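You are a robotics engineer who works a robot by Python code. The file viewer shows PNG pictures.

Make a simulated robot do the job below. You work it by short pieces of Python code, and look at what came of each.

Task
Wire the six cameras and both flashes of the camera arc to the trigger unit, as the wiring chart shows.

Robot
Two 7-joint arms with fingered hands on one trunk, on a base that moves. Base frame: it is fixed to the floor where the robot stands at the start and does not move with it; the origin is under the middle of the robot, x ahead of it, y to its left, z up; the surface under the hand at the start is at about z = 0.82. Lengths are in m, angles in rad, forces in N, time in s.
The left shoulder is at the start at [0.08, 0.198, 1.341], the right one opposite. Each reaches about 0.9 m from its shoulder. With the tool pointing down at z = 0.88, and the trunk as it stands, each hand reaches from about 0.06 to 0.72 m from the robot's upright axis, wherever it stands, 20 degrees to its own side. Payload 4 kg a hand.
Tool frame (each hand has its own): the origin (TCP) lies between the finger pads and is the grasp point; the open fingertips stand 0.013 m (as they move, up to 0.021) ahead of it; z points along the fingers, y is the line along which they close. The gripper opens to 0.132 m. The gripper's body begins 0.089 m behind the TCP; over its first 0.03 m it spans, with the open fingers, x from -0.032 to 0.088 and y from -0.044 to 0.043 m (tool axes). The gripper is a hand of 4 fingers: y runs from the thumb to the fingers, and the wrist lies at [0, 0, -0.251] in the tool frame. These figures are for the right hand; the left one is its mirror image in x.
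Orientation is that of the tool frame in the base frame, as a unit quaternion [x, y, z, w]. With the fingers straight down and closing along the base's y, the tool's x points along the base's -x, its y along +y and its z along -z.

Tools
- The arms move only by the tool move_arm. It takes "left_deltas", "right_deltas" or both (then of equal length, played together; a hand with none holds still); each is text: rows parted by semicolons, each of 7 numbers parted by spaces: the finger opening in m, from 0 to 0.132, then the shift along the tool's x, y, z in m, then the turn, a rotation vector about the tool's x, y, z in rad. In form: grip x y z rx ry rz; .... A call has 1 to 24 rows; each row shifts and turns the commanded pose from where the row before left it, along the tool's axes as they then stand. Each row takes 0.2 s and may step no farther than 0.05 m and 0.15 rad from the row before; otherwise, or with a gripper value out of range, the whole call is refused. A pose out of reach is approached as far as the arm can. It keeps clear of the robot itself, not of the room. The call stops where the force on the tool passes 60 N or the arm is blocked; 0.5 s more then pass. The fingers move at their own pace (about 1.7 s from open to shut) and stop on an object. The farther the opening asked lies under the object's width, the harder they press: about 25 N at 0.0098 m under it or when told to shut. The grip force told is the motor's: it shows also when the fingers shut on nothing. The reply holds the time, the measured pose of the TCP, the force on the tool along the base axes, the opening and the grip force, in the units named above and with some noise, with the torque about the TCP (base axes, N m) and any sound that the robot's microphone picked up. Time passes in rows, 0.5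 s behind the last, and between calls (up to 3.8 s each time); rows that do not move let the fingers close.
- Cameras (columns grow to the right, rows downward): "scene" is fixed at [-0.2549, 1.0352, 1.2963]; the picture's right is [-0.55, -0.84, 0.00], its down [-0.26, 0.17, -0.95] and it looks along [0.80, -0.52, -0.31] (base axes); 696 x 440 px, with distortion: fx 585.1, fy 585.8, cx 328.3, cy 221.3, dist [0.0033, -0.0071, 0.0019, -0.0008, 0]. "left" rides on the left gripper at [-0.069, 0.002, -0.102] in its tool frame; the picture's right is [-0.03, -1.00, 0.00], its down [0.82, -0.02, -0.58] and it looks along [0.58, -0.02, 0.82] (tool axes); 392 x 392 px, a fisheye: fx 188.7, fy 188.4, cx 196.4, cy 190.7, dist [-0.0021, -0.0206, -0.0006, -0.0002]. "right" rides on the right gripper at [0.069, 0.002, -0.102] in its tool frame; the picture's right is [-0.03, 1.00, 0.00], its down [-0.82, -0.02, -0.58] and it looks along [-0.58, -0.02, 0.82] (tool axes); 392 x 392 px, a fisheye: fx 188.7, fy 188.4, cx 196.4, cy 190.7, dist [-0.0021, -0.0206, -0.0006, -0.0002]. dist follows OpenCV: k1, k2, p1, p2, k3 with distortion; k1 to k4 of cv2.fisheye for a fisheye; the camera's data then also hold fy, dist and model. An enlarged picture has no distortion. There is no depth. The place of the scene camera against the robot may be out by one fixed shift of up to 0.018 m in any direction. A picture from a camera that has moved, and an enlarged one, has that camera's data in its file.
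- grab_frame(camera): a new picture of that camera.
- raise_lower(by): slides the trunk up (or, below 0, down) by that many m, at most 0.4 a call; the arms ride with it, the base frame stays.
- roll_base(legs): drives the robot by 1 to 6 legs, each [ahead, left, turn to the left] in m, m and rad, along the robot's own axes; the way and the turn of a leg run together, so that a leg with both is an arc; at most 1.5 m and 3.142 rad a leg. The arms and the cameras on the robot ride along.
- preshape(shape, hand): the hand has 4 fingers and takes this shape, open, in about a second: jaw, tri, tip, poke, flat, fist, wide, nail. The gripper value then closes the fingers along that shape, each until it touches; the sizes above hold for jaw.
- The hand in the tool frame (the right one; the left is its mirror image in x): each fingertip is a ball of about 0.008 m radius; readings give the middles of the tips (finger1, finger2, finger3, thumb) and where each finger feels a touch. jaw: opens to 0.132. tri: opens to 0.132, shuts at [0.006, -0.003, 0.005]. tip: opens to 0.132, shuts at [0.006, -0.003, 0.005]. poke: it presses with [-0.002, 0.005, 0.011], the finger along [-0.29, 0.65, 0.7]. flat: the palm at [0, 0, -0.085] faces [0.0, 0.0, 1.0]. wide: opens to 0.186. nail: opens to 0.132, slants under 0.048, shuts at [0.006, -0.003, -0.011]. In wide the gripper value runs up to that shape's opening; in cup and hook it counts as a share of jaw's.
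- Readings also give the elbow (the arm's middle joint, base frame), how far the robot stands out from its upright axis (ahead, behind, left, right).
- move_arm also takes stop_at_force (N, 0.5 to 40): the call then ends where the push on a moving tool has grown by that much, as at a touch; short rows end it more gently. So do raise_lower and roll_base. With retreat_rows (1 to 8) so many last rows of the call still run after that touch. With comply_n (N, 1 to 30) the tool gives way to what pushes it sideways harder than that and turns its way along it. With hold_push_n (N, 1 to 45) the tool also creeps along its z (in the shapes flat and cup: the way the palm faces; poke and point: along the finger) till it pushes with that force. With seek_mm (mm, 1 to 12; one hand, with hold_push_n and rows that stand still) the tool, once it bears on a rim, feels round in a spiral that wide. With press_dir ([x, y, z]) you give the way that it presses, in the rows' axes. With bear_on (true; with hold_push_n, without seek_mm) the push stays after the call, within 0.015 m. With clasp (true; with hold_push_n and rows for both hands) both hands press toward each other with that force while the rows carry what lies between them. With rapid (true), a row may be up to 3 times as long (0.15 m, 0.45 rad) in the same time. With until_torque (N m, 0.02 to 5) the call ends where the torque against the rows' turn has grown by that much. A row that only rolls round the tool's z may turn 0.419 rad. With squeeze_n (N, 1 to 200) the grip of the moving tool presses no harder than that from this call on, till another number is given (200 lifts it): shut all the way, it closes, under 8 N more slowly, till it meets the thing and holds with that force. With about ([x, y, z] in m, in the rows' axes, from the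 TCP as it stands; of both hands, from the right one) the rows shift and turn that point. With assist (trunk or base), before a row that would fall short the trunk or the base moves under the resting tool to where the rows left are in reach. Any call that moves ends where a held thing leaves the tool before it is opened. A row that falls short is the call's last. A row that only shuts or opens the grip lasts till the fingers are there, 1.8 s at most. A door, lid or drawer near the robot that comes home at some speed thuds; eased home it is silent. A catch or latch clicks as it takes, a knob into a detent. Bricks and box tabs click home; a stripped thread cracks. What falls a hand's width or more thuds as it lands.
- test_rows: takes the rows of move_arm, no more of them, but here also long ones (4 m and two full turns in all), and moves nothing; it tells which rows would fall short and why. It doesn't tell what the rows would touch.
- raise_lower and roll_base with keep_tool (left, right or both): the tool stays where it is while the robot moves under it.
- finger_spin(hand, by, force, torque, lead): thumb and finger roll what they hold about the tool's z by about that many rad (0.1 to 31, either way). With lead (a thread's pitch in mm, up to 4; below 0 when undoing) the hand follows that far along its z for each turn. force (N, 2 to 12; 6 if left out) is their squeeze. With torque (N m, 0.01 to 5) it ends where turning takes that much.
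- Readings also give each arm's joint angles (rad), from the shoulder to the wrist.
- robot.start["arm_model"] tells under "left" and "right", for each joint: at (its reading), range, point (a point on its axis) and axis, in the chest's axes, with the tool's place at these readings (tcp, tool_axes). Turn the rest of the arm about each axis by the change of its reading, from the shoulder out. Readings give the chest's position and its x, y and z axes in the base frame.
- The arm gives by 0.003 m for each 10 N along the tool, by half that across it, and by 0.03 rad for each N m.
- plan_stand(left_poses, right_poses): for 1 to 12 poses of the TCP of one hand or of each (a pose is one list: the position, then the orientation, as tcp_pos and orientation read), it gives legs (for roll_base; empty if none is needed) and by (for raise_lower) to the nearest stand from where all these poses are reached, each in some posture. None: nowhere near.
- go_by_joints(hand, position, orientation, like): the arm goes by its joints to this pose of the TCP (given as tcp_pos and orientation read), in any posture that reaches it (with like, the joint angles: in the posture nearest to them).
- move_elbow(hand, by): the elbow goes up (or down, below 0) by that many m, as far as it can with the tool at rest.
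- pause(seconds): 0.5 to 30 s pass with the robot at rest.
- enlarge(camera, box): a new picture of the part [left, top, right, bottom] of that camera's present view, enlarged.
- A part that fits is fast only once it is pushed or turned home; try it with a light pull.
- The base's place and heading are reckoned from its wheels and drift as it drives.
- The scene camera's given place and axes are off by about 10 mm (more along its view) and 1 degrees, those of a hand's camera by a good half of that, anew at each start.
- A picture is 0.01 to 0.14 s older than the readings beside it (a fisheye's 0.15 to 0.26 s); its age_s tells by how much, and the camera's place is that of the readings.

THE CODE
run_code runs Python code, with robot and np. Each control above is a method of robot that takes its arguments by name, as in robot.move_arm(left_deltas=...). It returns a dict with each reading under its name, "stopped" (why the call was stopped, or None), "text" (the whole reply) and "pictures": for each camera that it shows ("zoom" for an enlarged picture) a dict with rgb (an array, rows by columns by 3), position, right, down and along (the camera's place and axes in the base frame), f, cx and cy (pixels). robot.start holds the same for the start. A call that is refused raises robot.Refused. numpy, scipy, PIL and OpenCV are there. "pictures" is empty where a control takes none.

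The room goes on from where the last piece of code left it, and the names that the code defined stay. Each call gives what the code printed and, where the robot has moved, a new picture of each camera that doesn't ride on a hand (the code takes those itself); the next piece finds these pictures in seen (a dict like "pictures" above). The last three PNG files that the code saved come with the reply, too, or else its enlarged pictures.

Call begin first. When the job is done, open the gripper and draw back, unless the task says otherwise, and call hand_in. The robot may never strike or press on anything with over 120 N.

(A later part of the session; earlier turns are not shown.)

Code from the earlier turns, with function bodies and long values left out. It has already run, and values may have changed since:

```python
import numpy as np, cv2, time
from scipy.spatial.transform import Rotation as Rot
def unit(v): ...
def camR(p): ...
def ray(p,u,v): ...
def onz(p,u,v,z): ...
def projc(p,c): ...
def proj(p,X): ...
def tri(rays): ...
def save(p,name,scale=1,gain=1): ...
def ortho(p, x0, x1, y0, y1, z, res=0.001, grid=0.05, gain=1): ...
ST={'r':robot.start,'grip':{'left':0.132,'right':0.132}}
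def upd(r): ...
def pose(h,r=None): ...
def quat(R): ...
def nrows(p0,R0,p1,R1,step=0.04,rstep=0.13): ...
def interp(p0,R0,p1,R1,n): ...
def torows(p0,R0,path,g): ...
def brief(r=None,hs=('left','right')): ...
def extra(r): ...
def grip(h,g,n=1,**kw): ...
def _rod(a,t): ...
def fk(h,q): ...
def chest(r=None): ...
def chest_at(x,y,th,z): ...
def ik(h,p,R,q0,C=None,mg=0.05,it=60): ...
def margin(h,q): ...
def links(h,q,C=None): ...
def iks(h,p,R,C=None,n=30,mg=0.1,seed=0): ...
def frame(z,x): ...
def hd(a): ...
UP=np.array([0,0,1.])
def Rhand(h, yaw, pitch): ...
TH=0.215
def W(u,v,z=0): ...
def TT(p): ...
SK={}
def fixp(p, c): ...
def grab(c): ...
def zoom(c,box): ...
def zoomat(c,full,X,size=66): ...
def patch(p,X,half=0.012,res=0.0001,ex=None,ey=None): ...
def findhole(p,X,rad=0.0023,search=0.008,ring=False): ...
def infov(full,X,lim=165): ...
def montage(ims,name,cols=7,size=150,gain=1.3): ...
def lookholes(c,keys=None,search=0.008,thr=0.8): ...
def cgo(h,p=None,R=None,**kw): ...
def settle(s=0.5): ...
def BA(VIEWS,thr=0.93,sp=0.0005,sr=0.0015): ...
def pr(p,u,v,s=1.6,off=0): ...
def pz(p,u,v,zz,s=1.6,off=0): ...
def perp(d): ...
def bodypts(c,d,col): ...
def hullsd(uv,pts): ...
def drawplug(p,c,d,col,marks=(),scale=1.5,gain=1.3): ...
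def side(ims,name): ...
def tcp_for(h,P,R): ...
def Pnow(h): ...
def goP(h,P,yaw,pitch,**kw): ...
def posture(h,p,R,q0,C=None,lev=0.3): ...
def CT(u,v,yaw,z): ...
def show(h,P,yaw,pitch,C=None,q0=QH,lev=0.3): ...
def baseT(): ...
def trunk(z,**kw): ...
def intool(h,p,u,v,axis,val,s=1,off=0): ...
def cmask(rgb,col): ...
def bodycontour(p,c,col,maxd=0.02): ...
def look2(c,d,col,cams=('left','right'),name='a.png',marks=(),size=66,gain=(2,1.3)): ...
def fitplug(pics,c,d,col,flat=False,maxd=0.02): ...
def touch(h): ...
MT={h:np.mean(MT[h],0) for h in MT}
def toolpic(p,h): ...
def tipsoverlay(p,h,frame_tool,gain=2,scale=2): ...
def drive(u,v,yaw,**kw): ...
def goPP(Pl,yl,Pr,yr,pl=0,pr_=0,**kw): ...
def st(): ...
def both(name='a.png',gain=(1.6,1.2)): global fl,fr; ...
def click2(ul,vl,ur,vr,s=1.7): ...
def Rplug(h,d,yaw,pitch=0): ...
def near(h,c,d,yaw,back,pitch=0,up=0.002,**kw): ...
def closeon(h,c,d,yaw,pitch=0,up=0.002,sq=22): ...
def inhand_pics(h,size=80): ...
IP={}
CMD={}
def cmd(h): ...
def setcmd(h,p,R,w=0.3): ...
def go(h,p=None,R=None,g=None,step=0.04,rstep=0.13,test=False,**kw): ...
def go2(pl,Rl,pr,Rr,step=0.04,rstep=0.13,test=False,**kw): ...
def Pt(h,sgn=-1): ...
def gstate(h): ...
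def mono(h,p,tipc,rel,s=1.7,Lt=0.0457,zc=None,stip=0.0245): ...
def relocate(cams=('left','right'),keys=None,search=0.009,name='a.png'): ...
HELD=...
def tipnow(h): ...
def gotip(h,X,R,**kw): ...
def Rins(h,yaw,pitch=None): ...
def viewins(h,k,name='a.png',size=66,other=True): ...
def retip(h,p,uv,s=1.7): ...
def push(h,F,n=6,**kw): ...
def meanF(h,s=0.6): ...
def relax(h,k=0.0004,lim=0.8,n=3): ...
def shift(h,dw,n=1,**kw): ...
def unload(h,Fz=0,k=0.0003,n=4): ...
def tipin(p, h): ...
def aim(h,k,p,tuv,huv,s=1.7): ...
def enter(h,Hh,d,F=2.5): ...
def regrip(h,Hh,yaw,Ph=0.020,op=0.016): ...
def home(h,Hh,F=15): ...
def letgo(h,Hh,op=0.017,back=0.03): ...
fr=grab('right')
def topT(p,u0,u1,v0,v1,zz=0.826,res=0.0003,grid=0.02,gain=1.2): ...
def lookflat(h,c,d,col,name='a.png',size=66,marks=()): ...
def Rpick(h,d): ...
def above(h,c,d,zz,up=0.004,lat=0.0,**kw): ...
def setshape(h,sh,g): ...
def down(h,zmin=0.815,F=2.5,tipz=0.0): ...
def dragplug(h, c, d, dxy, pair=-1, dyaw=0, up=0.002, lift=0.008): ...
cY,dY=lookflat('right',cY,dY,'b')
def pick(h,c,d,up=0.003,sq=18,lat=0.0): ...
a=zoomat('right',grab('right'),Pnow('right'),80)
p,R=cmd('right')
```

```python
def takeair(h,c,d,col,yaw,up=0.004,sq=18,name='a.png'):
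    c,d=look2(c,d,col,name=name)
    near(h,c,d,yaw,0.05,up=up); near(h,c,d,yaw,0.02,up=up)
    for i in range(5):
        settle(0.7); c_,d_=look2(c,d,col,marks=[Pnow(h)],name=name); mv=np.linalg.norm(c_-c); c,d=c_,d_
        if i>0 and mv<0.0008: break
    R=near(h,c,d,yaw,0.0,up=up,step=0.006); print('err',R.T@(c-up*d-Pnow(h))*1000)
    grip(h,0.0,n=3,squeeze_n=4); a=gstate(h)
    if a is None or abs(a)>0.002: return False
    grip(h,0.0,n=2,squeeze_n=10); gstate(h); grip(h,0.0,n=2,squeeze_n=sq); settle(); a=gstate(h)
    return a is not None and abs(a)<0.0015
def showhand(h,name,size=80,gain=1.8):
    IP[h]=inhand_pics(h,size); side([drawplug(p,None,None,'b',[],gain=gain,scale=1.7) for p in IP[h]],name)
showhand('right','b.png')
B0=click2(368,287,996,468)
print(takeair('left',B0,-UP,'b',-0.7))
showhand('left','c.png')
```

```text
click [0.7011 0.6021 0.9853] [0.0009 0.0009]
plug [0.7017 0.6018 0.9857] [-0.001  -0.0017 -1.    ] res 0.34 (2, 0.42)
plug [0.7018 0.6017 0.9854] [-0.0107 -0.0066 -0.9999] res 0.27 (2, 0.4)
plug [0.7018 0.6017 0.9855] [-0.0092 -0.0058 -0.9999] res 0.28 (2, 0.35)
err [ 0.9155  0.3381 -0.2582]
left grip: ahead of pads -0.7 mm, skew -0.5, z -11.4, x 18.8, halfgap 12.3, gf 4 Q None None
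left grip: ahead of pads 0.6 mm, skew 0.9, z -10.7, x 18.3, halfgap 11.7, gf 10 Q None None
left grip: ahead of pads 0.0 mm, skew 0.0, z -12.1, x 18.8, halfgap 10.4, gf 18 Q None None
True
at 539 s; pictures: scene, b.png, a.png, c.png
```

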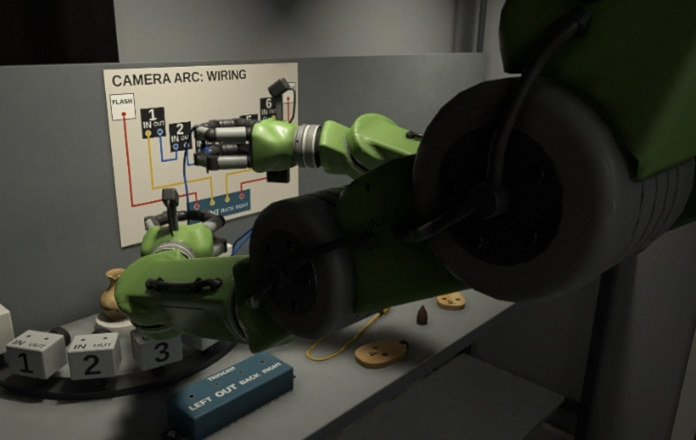

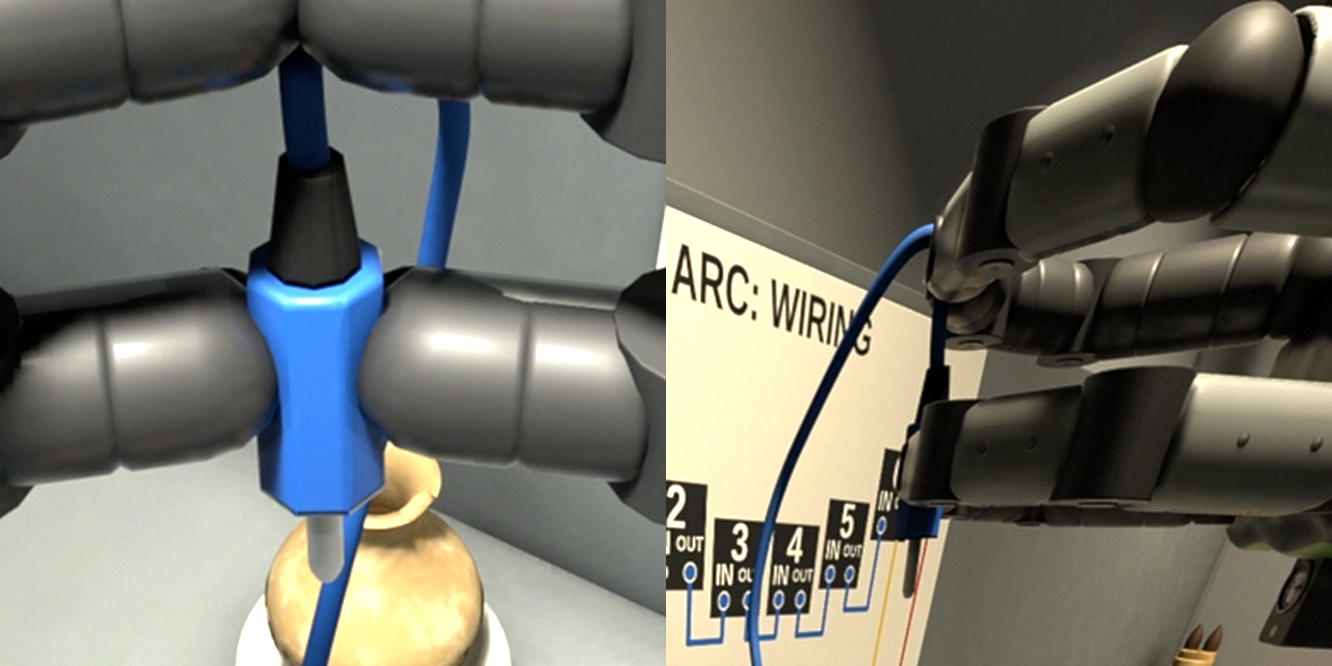

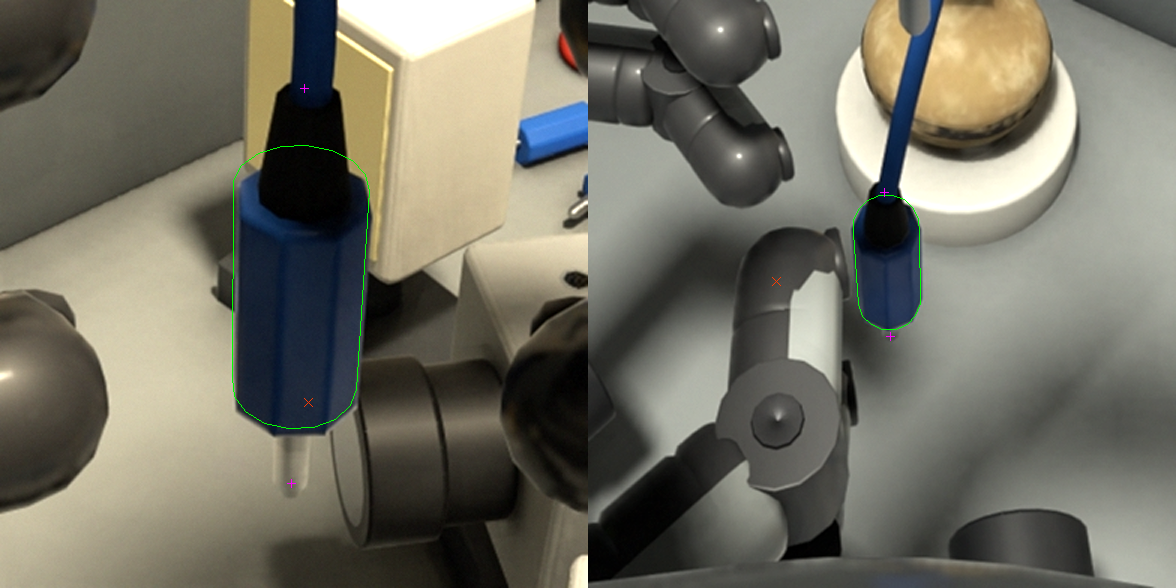

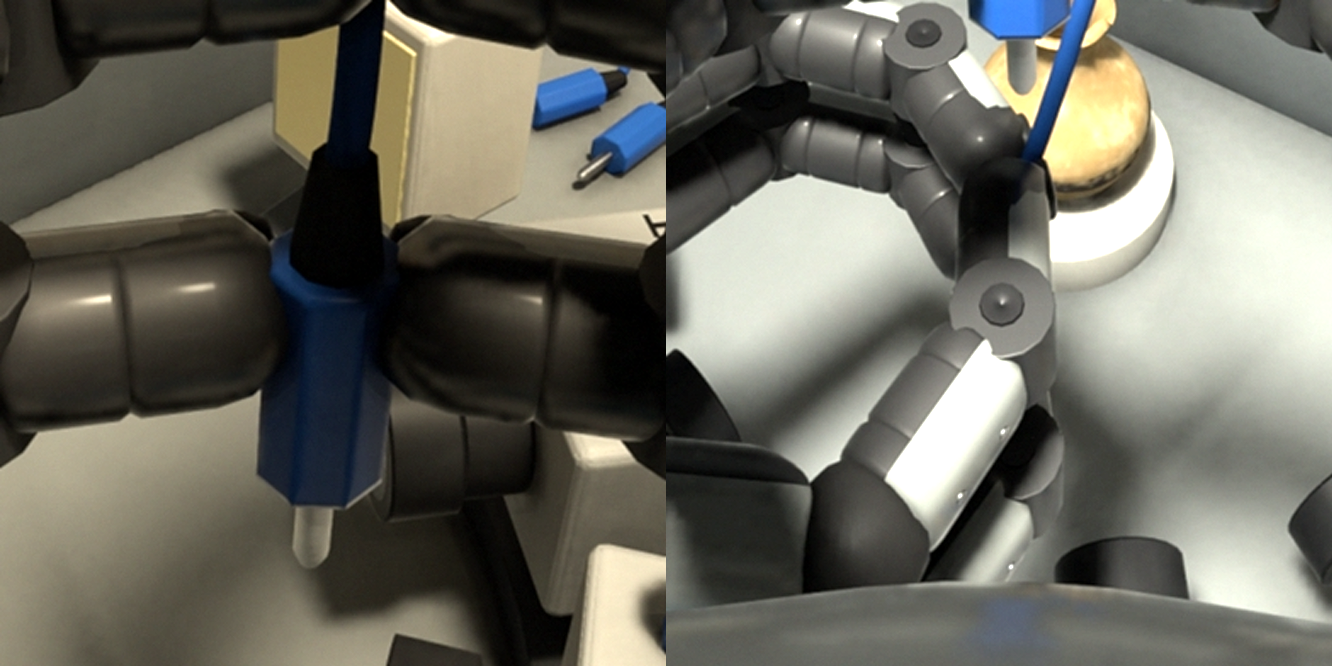

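```python
def totool(p,h,X):
    Rm=Rot.from_rotvec(MT[h][3:]).as_matrix(); return MT[h][:3]+Rm@camR(p).T@(X-p['position'])
def stereo(h,t0,t1,r0,r1):
    a,b=IP[h]; T,e1=tri([pr(a,*t0,1.7),pr(b,*t1,1.7,666)]); Rl,e2=tri([pr(a,*r0,1.7),pr(b,*r1,1.7,666)])
    T=totool(a,h,T); Rl=totool(a,h,Rl); d=unit(T-Rl); HELD[h]=(T,d)
    print(h,'tip',T,'dir',d,'len %.4f'%np.linalg.norm(T-Rl),'axis z at pads %.4f'%(T+d*(Pt(h)[0]-T[0])/d[0])[2],'miss',round(e1[0]*1e3,2),round(e2[0]*1e3,2))
ZC={'left':-0.0108,'right':-0.0088}
def setmono(h,t0,r0,Lt=0.0463,p=None):
    HELD[h]=mono(h,p or IP[h][0],t0,r0,Lt=Lt,zc=ZC[h]); print(h,'mono',HELD[h])
setmono('right',(325,566),(308,162)); stereo('right',(325,566),(909,589),(308,162),(937,367))
setmono('left',(311,551),(348,158))
goPP((0.70,0.665,1.03),-0.8,(0.67,0.565,1.07),0.25,step=0.015,rstep=0.07); gstate('left'); gstate('right')
trunk(1.31,keep_tool='both')
goPP((0.70,0.66,1.02),-0.8,(0.66,0.564,0.985),0.0,step=0.015,rstep=0.07); settle(); st(); both()
```

```text
right mono (array([-0.0431,  0.0001, -0.0106]), array([-0.9977,  0.0136, -0.0669]))
right tip [-0.0436  0.0001 -0.0104] dir [-0.9962  0.0127 -0.0859] len 0.0455 axis z at pads -0.0080 miss 0.17 0.54
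left mono (array([ 0.0523,  0.0019, -0.0139]), array([ 0.9946,  0.0386, -0.0962]))
left grip: ahead of pads 0.7 mm, skew 0.3, z -11.4, x 18.4, halfgap 10.4, gf 18 Q None None
right grip: ahead of pads 0.2 mm, skew 0.7, z -11.8, x -17.8, halfgap 11.1, gf 18 Q None None
left P [0.6997 0.6609 1.0208] yaw -0.80 pitch -0.00 q [0.11, 0.302, 0.59, 0.478, 2.025, -1.086, 0.031] F [-0.1, -0.1, -0.8] w 0.0 touch [None, [0.0187, 0.0065, -0.0122], [0.0179, -0.0048, -0.0115], None]
right P [0.6593 0.5643 0.9877] yaw 0.00 pitch 0.00 q [-0.445, -0.096, 0.983, 0.38, 0.852, 0.614, 0.475] F [0.9, -0.7, -0.1] w 0.0005 touch [None, [-0.0179, 0.0069, -0.0122], [-0.0181, -0.0064, -0.0123], None]
t 550.1 base [-0.0447  0.58   -0.001   1.3761] []
at 551 s; pictures: scene, a.png
```

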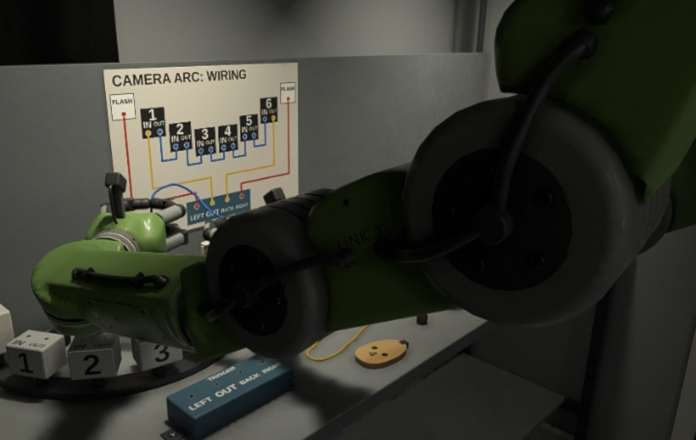

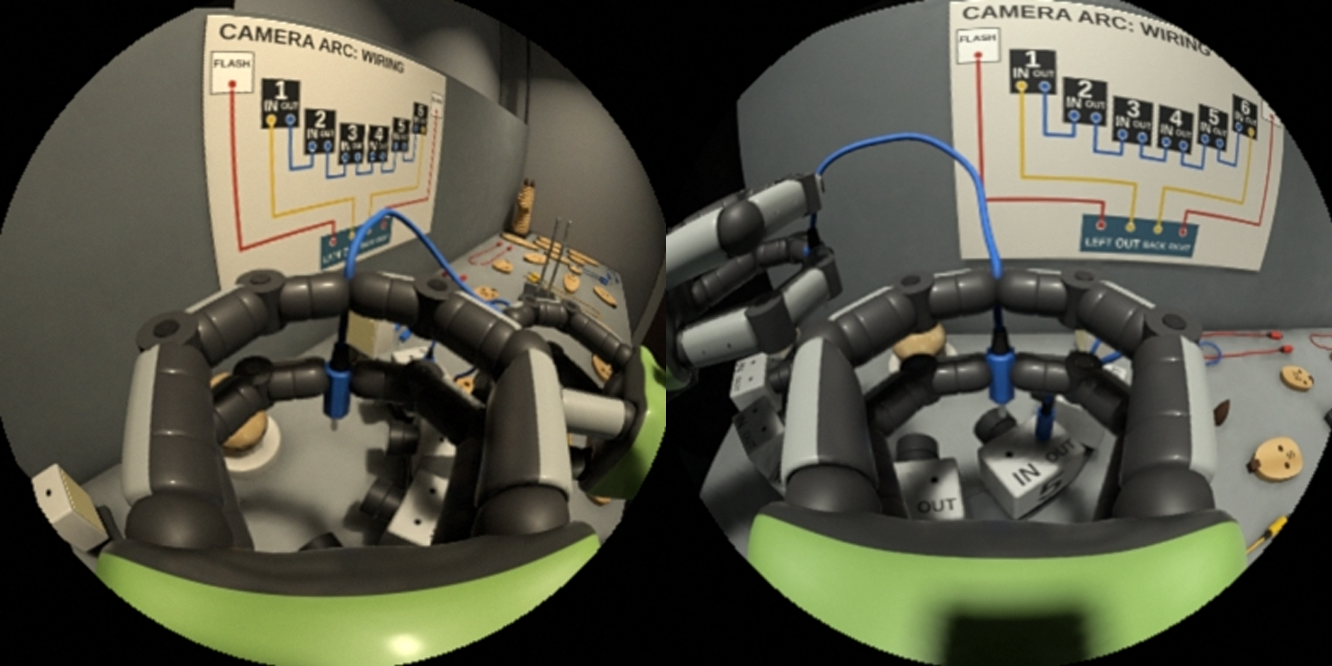

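```python
goPP((0.665,0.665,1.03),-0.8,(0.60,0.575,1.0),0.05,step=0.015,rstep=0.07)
r=trunk(1.34,keep_tool='both'); print(extra(r)); st(); both()
fs=grab('scene'); save(zoomat('right',fr,W(0.67,0.51,0.95),130),'b.png',2,1.3)
```

```text
['left_touch: [-, [0.0194, 0.0055, -0.0122], [0.0181, -0.0047, -0.0122], -]', 'right_touch: [-, [-0.018, 0.0064, -0.0119], [-0.018, -0.006, -0.0121], -]', 'stops so far: 2']
left P [0.6659 0.6648 1.0329] yaw -0.80 pitch -0.00 q [0.127, 0.059, 0.766, 0.717, 1.892, -1.086, 0.25] F [1.0, 0.0, 0.1] w 0.0 touch [None, [0.0194, 0.0055, -0.0122], [0.0181, -0.0047, -0.0122], None]
right P [0.5987 0.575  1.0009] yaw 0.05 pitch 0.00 q [-0.513, -0.464, 1.293, 0.536, 1.033, 0.586, 0.286] F [-0.2, -1.0, -0.7] w 0.0005 touch [None, [-0.018, 0.0064, -0.0119], [-0.018, -0.006, -0.0121], None]
t 559.3 base [-0.0447  0.58   -0.001   1.3529] []
at 561 s; pictures: scene, a.png, b.png
```

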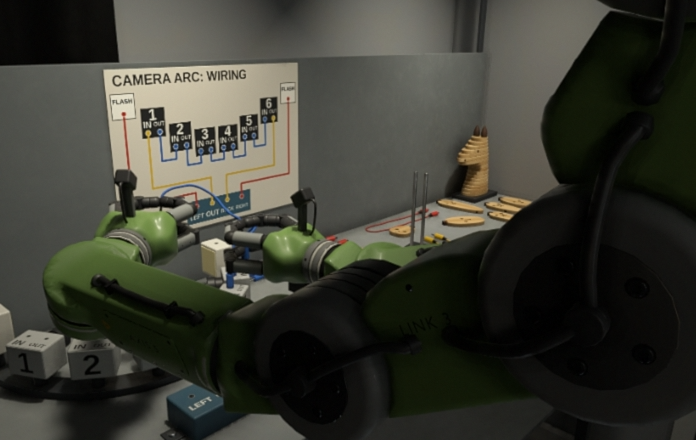

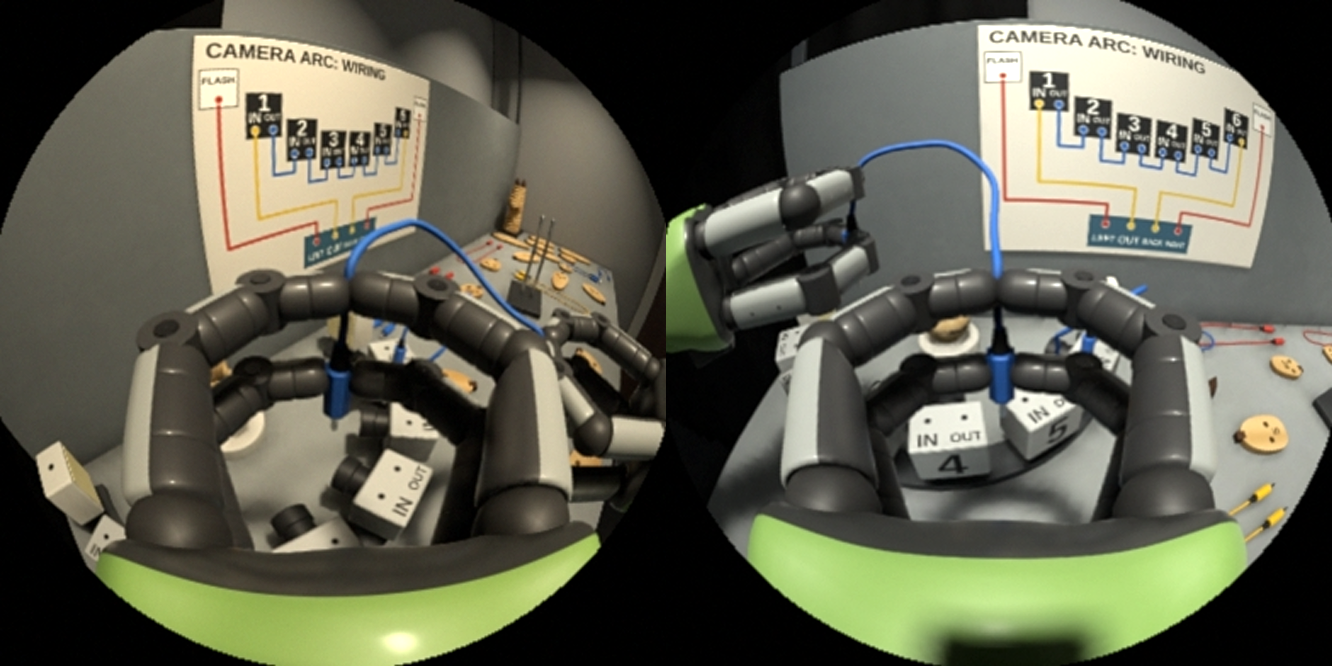

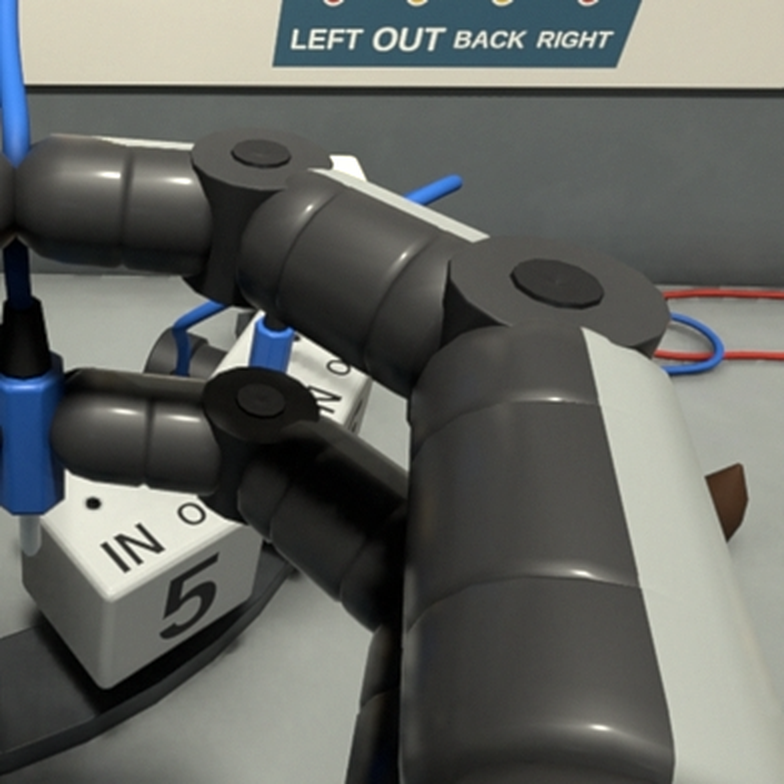

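```python
def gotips(h,X,R,Po,yo,**kw):
    o='left' if h=='right' else 'right'; Ro=Rhand(o,TH+yo,0); A={h:(np.array(X)-R@HELD[h][0],R),o:(tcp_for(o,W(*Po),Ro),Ro)}
    kw.setdefault('step',0.01); kw.setdefault('rstep',0.06)
    t=go2(*A['left'],*A['right'],test=True,step=kw['step'],rstep=kw['rstep'])
    if not t.startswith('every row is in reach'): raise RuntimeError(t)
    r=go2(*A['left'],*A['right'],**kw)
    if r['stopped']: raise RuntimeError(r['stopped'])
Ri=Rins('right',0.0)
gotips('right',W(0.615,0.566,0.912),Ri,(0.655,0.665,0.985),-0.85)
trunk(1.30,keep_tool='both')
gotips('right',SK['5I']+0.009*UP-0.012*hd(TH),Ri,(0.69,0.66,0.975),-0.85,stop_at_force=4); settle(1); st(); gstate('left'); gstate('right')
pics=viewins('right','5I',size=90,other=False); both('c.png')
```

```text
left P [0.689  0.6602 0.9757] yaw -0.85 pitch -0.00 q [0.122, 0.284, 0.531, 0.656, 1.953, -1.143, 0.192] F [0.4, -1.3, -0.8] w 0.0 touch [None, [0.0186, 0.0063, -0.0123], [0.0181, -0.0051, -0.0117], None]
right P [0.6594 0.5634 0.9345] yaw 0.01 pitch -0.08 q [-0.442, -0.059, 0.805, 0.557, 0.75, 0.649, 0.541] F [-0.2, 0.7, -0.5] w 0.0005 touch [None, [-0.0179, 0.006, -0.0119], [-0.0183, -0.0069, -0.0118], None]
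t 573.4 base [-0.0447  0.58   -0.001   1.3125] []
left grip: ahead of pads 0.1 mm, skew -0.6, z -12.0, x 18.3, halfgap 10.4, gf 18 Q None None
right grip: ahead of pads 0.2 mm, skew -0.1, z -11.8, x -18.1, halfgap 11.1, gf 18 Q None None
at 575 s; pictures: scene, a.png, c.png
```

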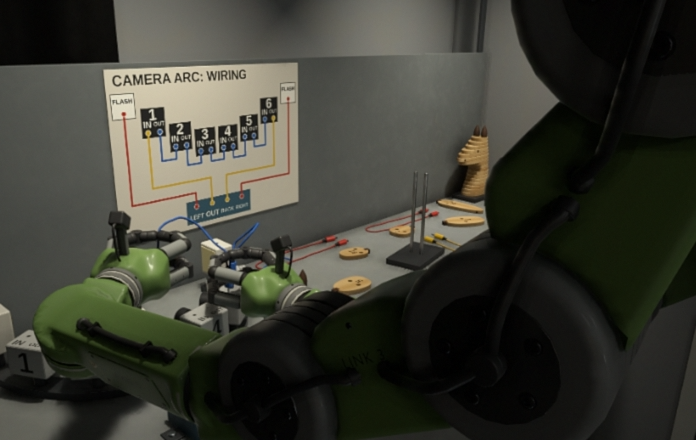

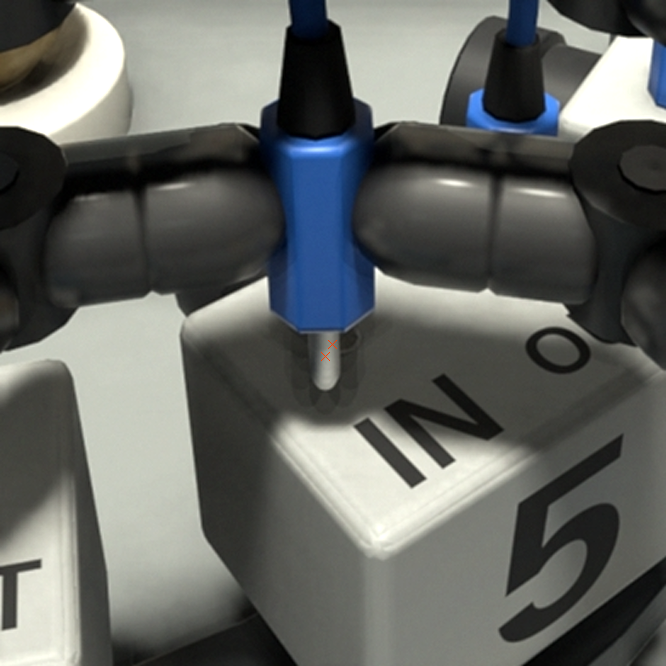

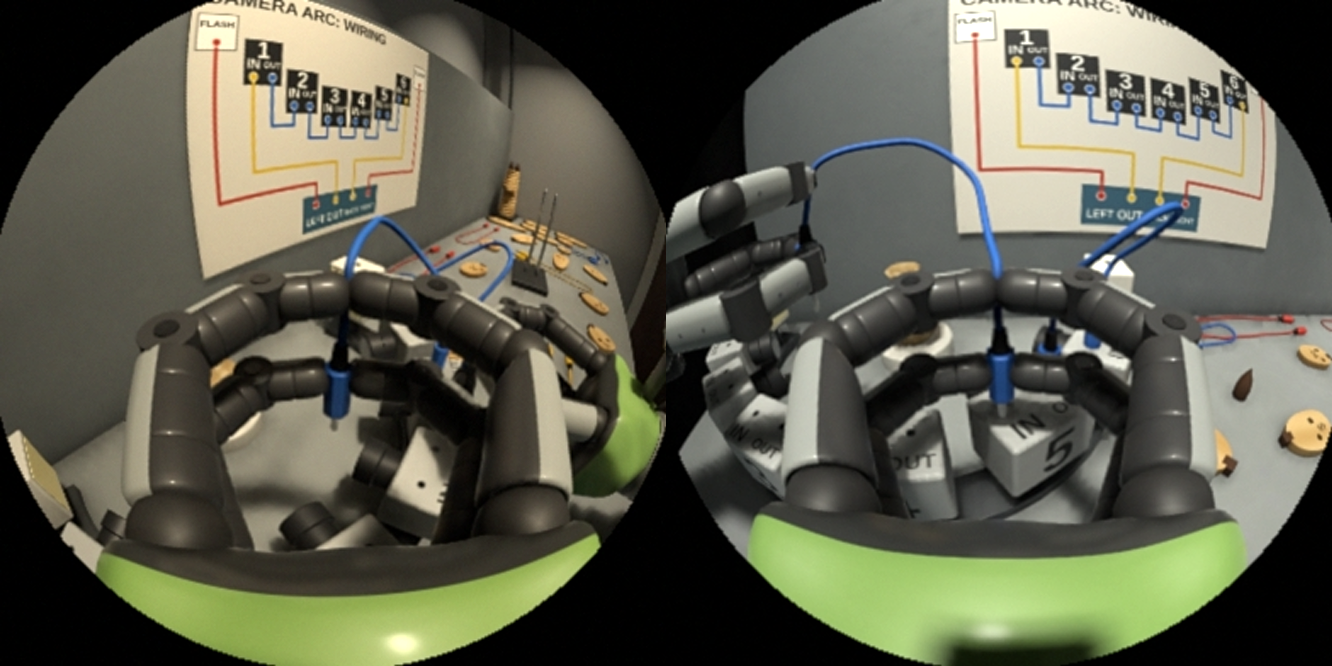

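```python
def viewins(h,k,name='a.png',size=80,other=False,gain=1.4):
    X=SK[k]+0.010*UP; p=zoomat(h,grab(h),X,size)
    side([drawplug(p,None,None,'b',[SK[k],tipin(p,h)],gain=gain,scale=1.7)],name); return [p]
H,d=aim('right','5I',pics[0],(325,378),(343,342))
pc,Rc=cmd('right'); go('right',pc+[d[0],d[1],0],Rc,step=0.004,stop_at_force=3); settle(1); st()
pics=viewins('right','5I')
```

```text
hole-tip [11.5397  0.4713 -5.6965] hole-map [ 0.6124 -1.2629  0.    ]
left P [0.689  0.6602 0.9757] yaw -0.85 pitch -0.00 q [0.122, 0.284, 0.532, 0.658, 1.953, -1.143, 0.192] F [-0.6, 0.3, -0.2] w 0.0 touch [None, [0.019, 0.0056, -0.012], [0.0177, -0.0055, -0.0124], None]
right P [0.6705 0.5609 0.9337] yaw 0.01 pitch -0.08 q [-0.426, -0.007, 0.764, 0.539, 0.728, 0.639, 0.569] F [-0.6, 0.9, -0.8] w 0.0005 touch [None, [-0.0179, 0.0059, -0.0123], [-0.0179, -0.0061, -0.0121], None]
t 581.5 base [-0.0448  0.58   -0.001   1.3125] []
at 582 s; pictures: scene, a.png
```

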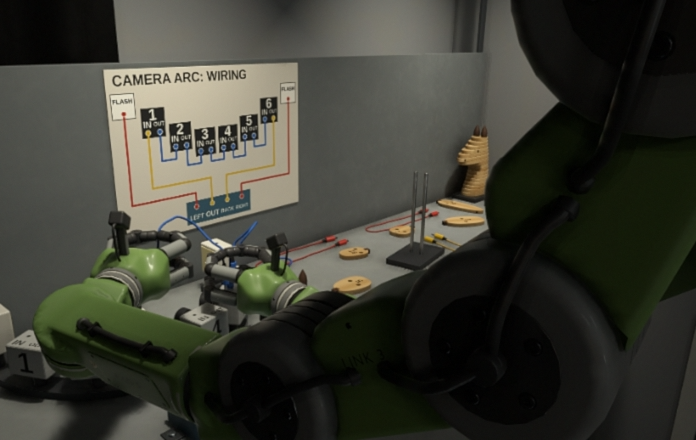

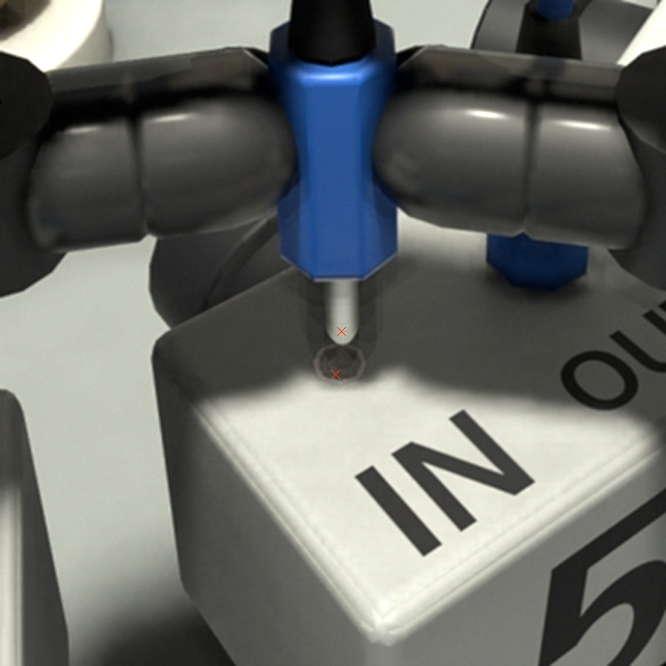

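```python
def plugin(h,k,p,tuv,huv,yaw,op=0.016,Ph=0.022,stop=False):
    Hh,d=aim(h,k,p,tuv,huv); dz=enter(h,Hh,d); ST['H']=Hh
    push(h,5,n=6); dz=tipnow(h)[2]-Hh[2]; print('depth %.1f'%(dz*1000))
    if dz>-0.0040:
        print('NOT IN'); globals()['pics']=viewins(h,k); return False
    return finish(h,Hh,yaw,op,Ph)
def finish(h,Hh,yaw,op=0.016,Ph=0.022):
    a=regrip(h,Hh,yaw,Ph=Ph,op=op); ok=home(h,Hh); b=zoomat(h,grab(h),Hh+0.012*UP,80); ims=[a,b]
    if ok: ims.append(letgo(h,Hh,op=op))
    side([drawplug(x,None,None,'b',gain=1.5,scale=1.2) for x in ims],'a.png'); return ok
print(plugin('right','5I',pics[0],(342,330),(339,364),0.0)); gstate('left')
```

```text
hole-tip [ 2.2262  1.0371 -7.5927] hole-map [ 1.4397 -0.0715  0.    ]
STOP stopped in row 11 (right hand): the force on the tool changed by as much as was asked; the commanded pose now lies on the row's line, as far along as the tool got
tip depth 0.0 F [-0.94, -0.22, 0.25]
moved [-0.7  0.2 -4.1] F [-0.63, -0.57, 2.72] [-1.5, -0.9, 2.9] M [-0.06, 0.07, 0.01] []
right grip: ahead of pads -0.0 mm, skew 0.1, z -12.1, x -18.5, halfgap 11.1, gf 18 Q None None
depth -4.0
 unloaded F [-0.45  0.05  2.1 ] P z 0.9228
 regrip err [ 0.2618 -0.587   0.3664]
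right grip: ahead of pads 0.0 mm, skew -0.9, z -10.8, x -17.6, halfgap 11.5, gf 5 Q None None
 F [1.24 0.09 0.1 ]
 F [-0.09  0.34  0.46]
moved [ 0.5  2.2 -8.5] F [-0.2, -1.11, 9.84] [-0.5, -2.6, 14.0] M [-0.11, 0.19, 0.02] ['heard: snap']
right grip: ahead of pads 0.0 mm, skew -0.8, z -12.2, x -18.1, halfgap 10.6, gf 23 Q None None
SNAP P above top 14.6 [None, [-0.0181, 0.0042, -0.0126], [-0.018, -0.0062, -0.0118], None]
 unloaded F [ 0.76 -0.41  7.45] P z 0.9124
True
left grip: ahead of pads -0.2 mm, skew -0.5, z -12.2, x 18.6, halfgap 10.4, gf 18 Q None None
at 613 s; pictures: scene, a.png
```

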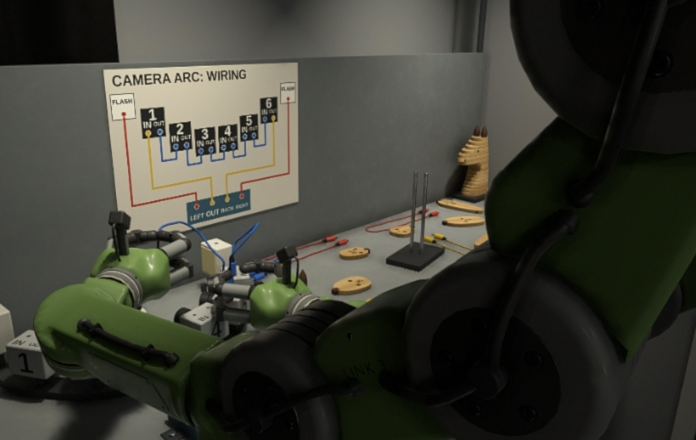

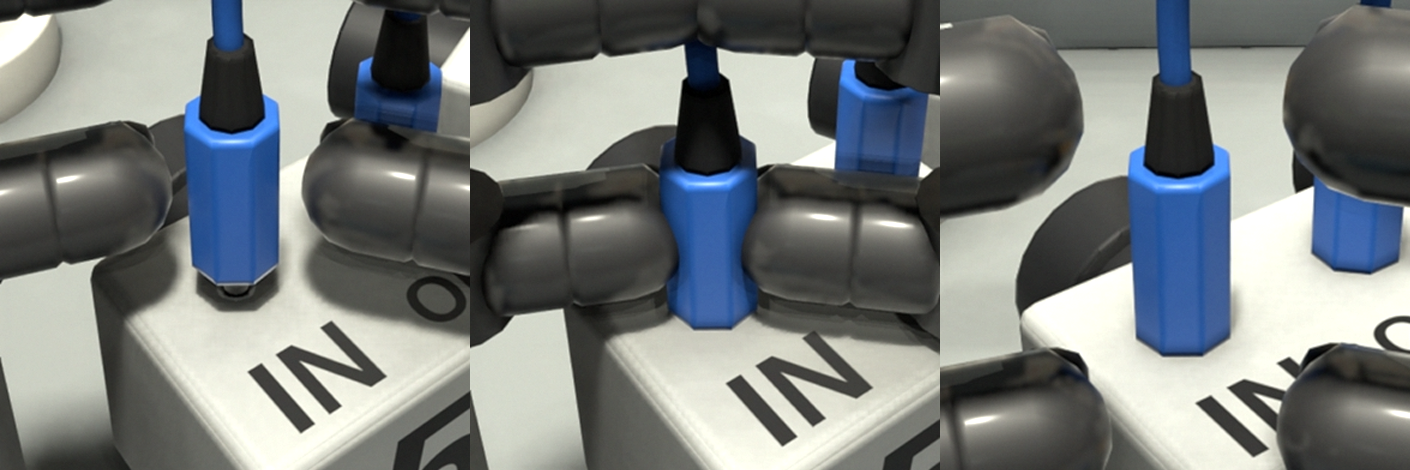

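```python
goP('right',(0.60,0.54,0.94),0.15,0.0,step=0.012,rstep=0.06)
goPP((0.665,0.645,0.965),-0.5,(0.60,0.47,0.94),0.7,step=0.012,rstep=0.06); settle(); st()
showhand('left','a.png'); both('c.png')
```

```text
left P [0.6654 0.645  0.9667] yaw -0.50 pitch -0.00 q [-0.045, -0.094, 0.703, 0.983, 1.669, -0.532, 0.18] F [-0.6, -0.2, 0.1] w 0.0 touch [None, [0.0196, 0.0054, -0.0119], [0.0175, -0.005, -0.0121], None]
right P [0.6005 0.4697 0.9398] yaw 0.69 pitch -0.00 q [0.183, 0.134, -0.047, 1.555, 1.791, -1.028, 0.365] F [-0.4, -1.0, -0.3] w 0.0162 touch None
t 618.0 base [-0.0447  0.58   -0.001   1.3016] []
at 618 s; pictures: scene, a.png, c.png
```

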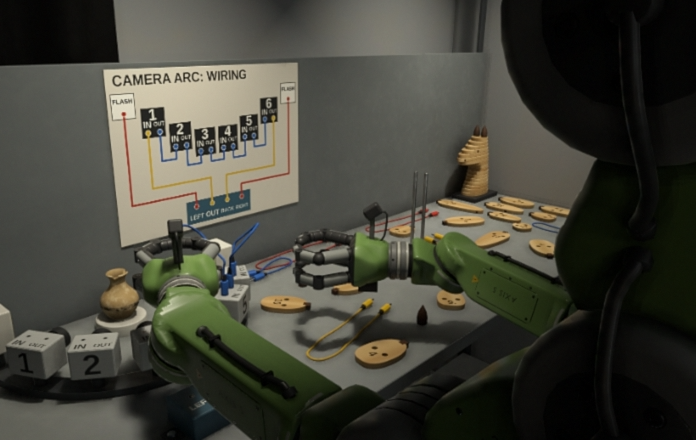

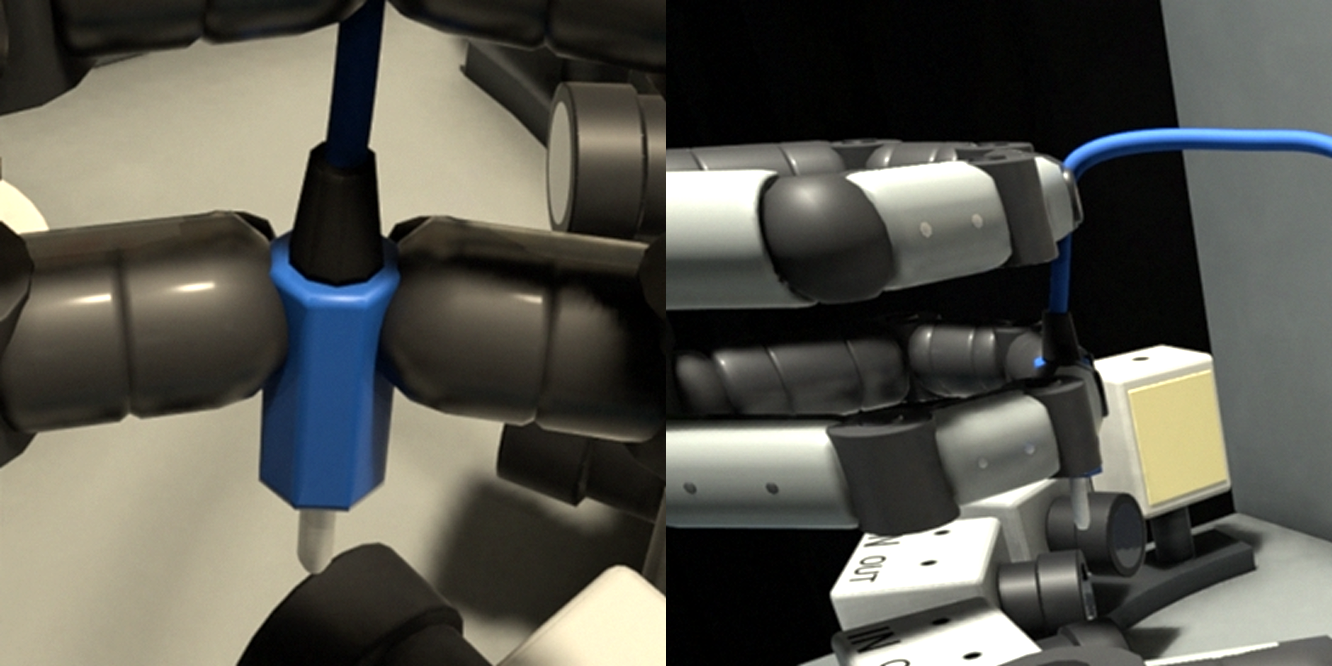

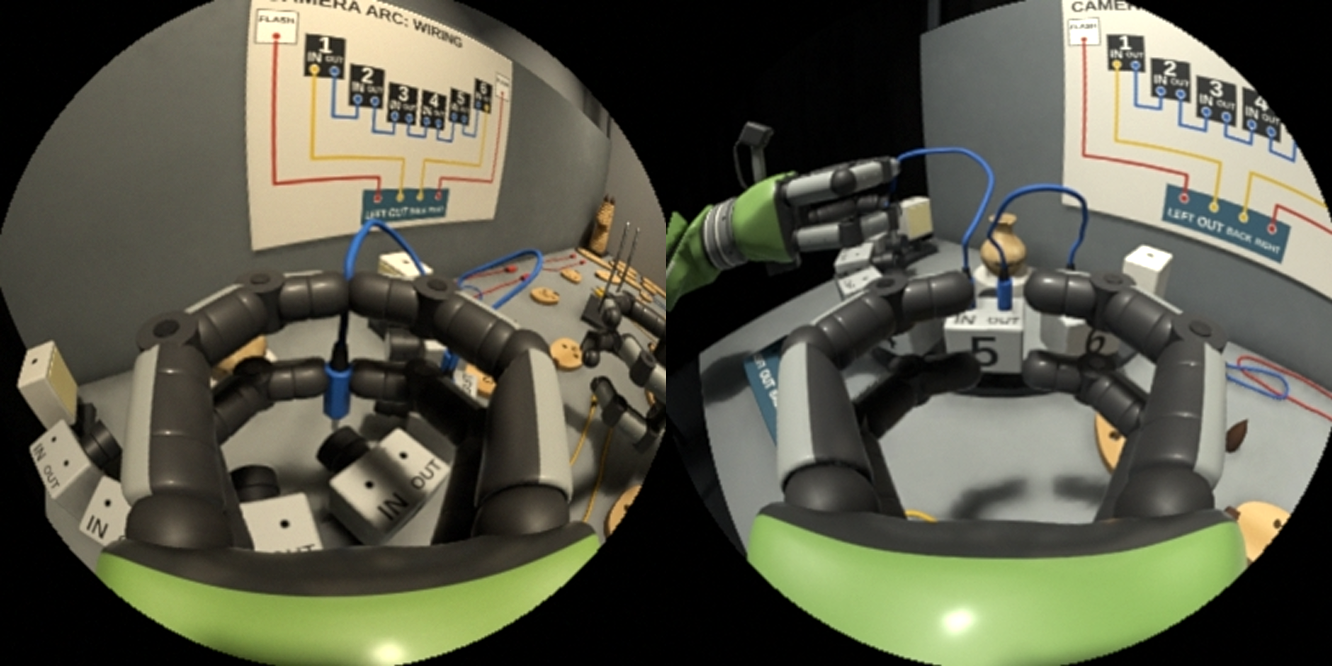

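```python
setmono('left',(314,556),(346,156)); stereo('left',(314,556),(1082,521),(346,156),(1058,314))
Ri=Rins('left',-0.3)
gotip('left',SK['4O']+0.022*UP-0.005*hd(TH),Ri); gotip('left',SK['4O']+0.007*UP,Ri,stop_at_force=4); settle(1); st()
pics=viewins('left','4O',gain=1.7)
```

```text
left mono (array([ 0.0523,  0.0016, -0.0146]), array([ 0.9929,  0.0291, -0.1154]))
left tip [ 0.0506  0.0018 -0.0152] dir [ 0.9939  0.0303 -0.1058] len 0.0457 axis z at pads -0.0119 miss 0.52 0.19
left P [0.6521 0.6081 0.9349] yaw -0.30 pitch -0.10 q [-0.257, 0.223, -0.122, 1.447, 2.869, -0.157, -1.185] F [0.4, -0.6, 0.0] w 0.0 touch [None, [0.0194, 0.0066, -0.0117], [0.0176, -0.0048, -0.012], None]
right P [0.6005 0.4695 0.9398] yaw 0.69 pitch -0.00 q [0.183, 0.14, -0.056, 1.566, 1.785, -1.028, 0.37] F [-0.4, -0.3, 0.8] w 0.0162 touch None
t 622.6 base [-0.0448  0.58   -0.001   1.2995] []
at 623 s; pictures: scene, a.png
```

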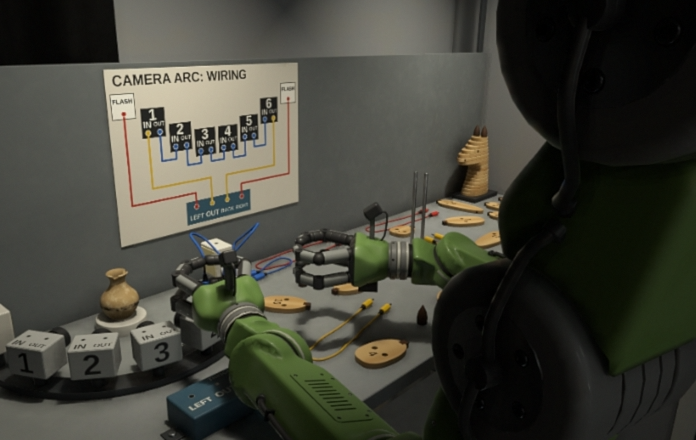

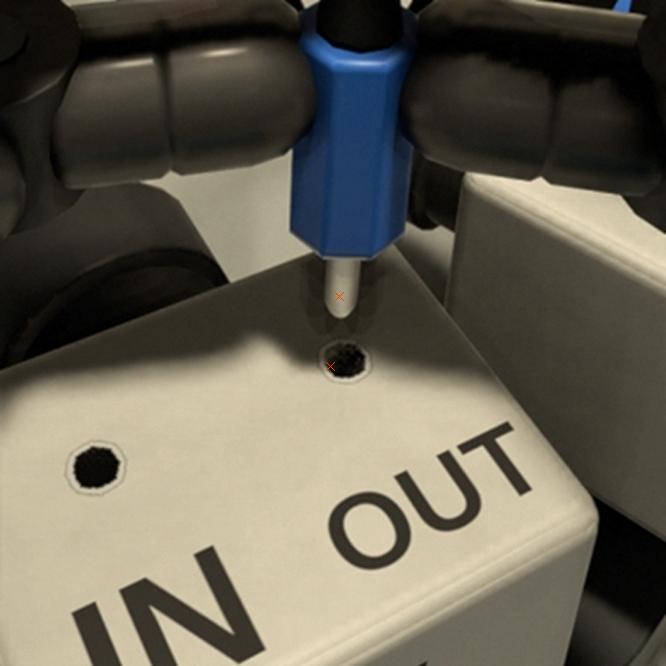

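```python
r=trunk(1.265,keep_tool='both'); st()
if ST['r']['left_joint angles'][4]>2.3:
    r=upd(robot.move_elbow(hand='left',by=-0.02)); st()
CMD.clear(); settle(); pics=viewins('left','4O',gain=1.7)
```

```text
left P [0.6526 0.6075 0.9345] yaw -0.30 pitch -0.10 q [-0.258, 0.145, 0.023, 1.489, 2.08, -0.052, -0.447] F [0.9, -0.2, 0.1] w 0.0 touch [None, [0.0196, 0.0058, -0.0126], [0.018, -0.0054, -0.0122], None]
right P [0.6012 0.4693 0.9406] yaw 0.69 pitch -0.00 q [0.185, 0.178, -0.129, 1.714, 1.698, -1.044, 0.524] F [-0.4, -0.5, -0.4] w 0.0162 touch None
t 624.5 base [-0.0448  0.58   -0.001   1.2654] []
at 625 s; pictures: scene, a.png
```

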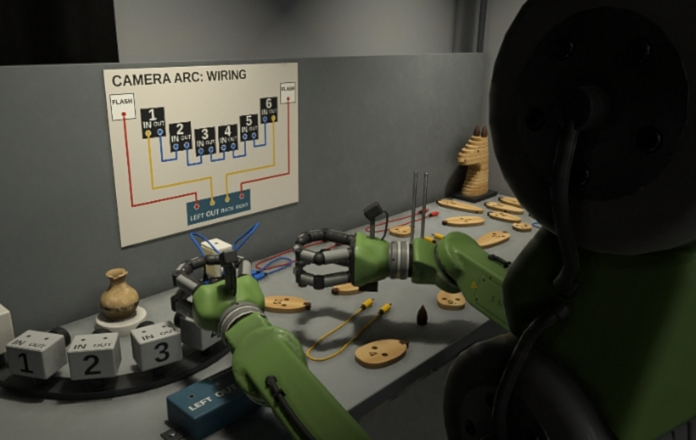

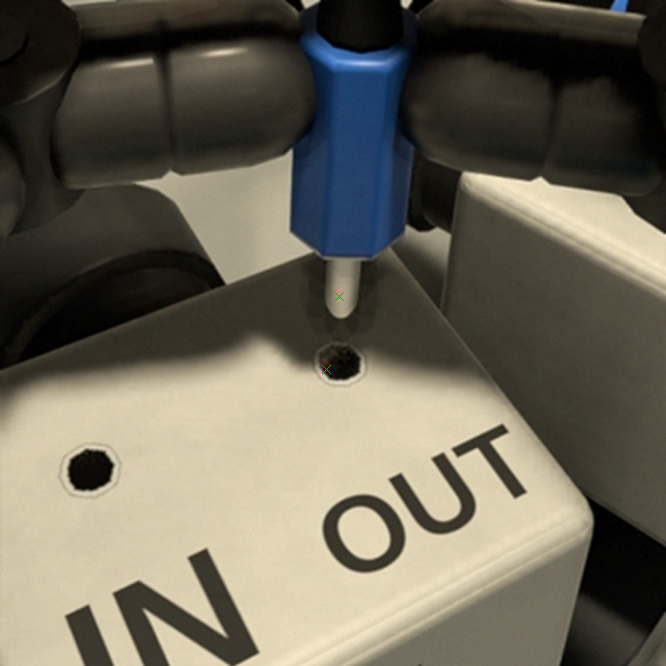

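```python
print(plugin('left','4O',pics[0],(341,302),(340,362),-0.3)); st()
```

```text
hole-tip [-1.7728 -0.1696 -7.1363] hole-map [ 0.8176 -1.603   0.    ]
STOP stopped in row 16 (left hand): the force on the tool changed by as much as was asked; the commanded pose now lies on the row's line, as far along as the tool got
tip depth -4.4 F [0.07, -0.05, -0.74]
moved [-0.7 -0.9 -3.3] F [-0.07, -0.13, 2.5] [-0.2, 0.0, 3.5] M [0.0, 0.04, 0.04] []
left grip: ahead of pads 0.1 mm, skew 0.2, z -12.0, x 18.6, halfgap 10.4, gf 18 Q None None
depth -7.7
 unloaded F [ 0.16 -0.13  2.53] P z 0.9209
 regrip err [ 0.5932  0.0652 -0.2627]
left grip: ahead of pads 0.1 mm, skew -0.2, z -11.0, x 17.9, halfgap 11.7, gf 5 Q None None
 F [ 0.94  0.36 -0.15]
moved [ 0.4 -0.8 -7.7] F [-0.04, 0.56, 10.43] [-1.4, 1.0, 14.7] M [-0.01, 0.22, 0.01] ['heard: snap']
left grip: ahead of pads -0.4 mm, skew -0.5, z -11.8, x 17.9, halfgap 10.6, gf 23 Q None None
SNAP P above top 14.7 [None, [0.0175, 0.0077, -0.012], [0.0183, -0.005, -0.0115], None]
 unloaded F [0.47 0.17 6.53] P z 0.9128
True
left P [0.6211 0.6154 0.9116] yaw -0.30 pitch -0.00 q [-0.26, -0.241, 0.637, 1.183, 1.48, -0.045, 0.112] F [-0.3, 0.1, 0.2] w 0.0167 touch None
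right P [0.6011 0.4699 0.941 ] yaw 0.69 pitch -0.00 q [0.185, 0.218, -0.209, 1.742, 1.707, -1.042, 0.506] F [1.0, 0.8, 0.3] w 0.0162 touch None
t 651.2 base [-0.0447  0.58   -0.001   1.2708] []
at 651 s; pictures: scene, a.png
```

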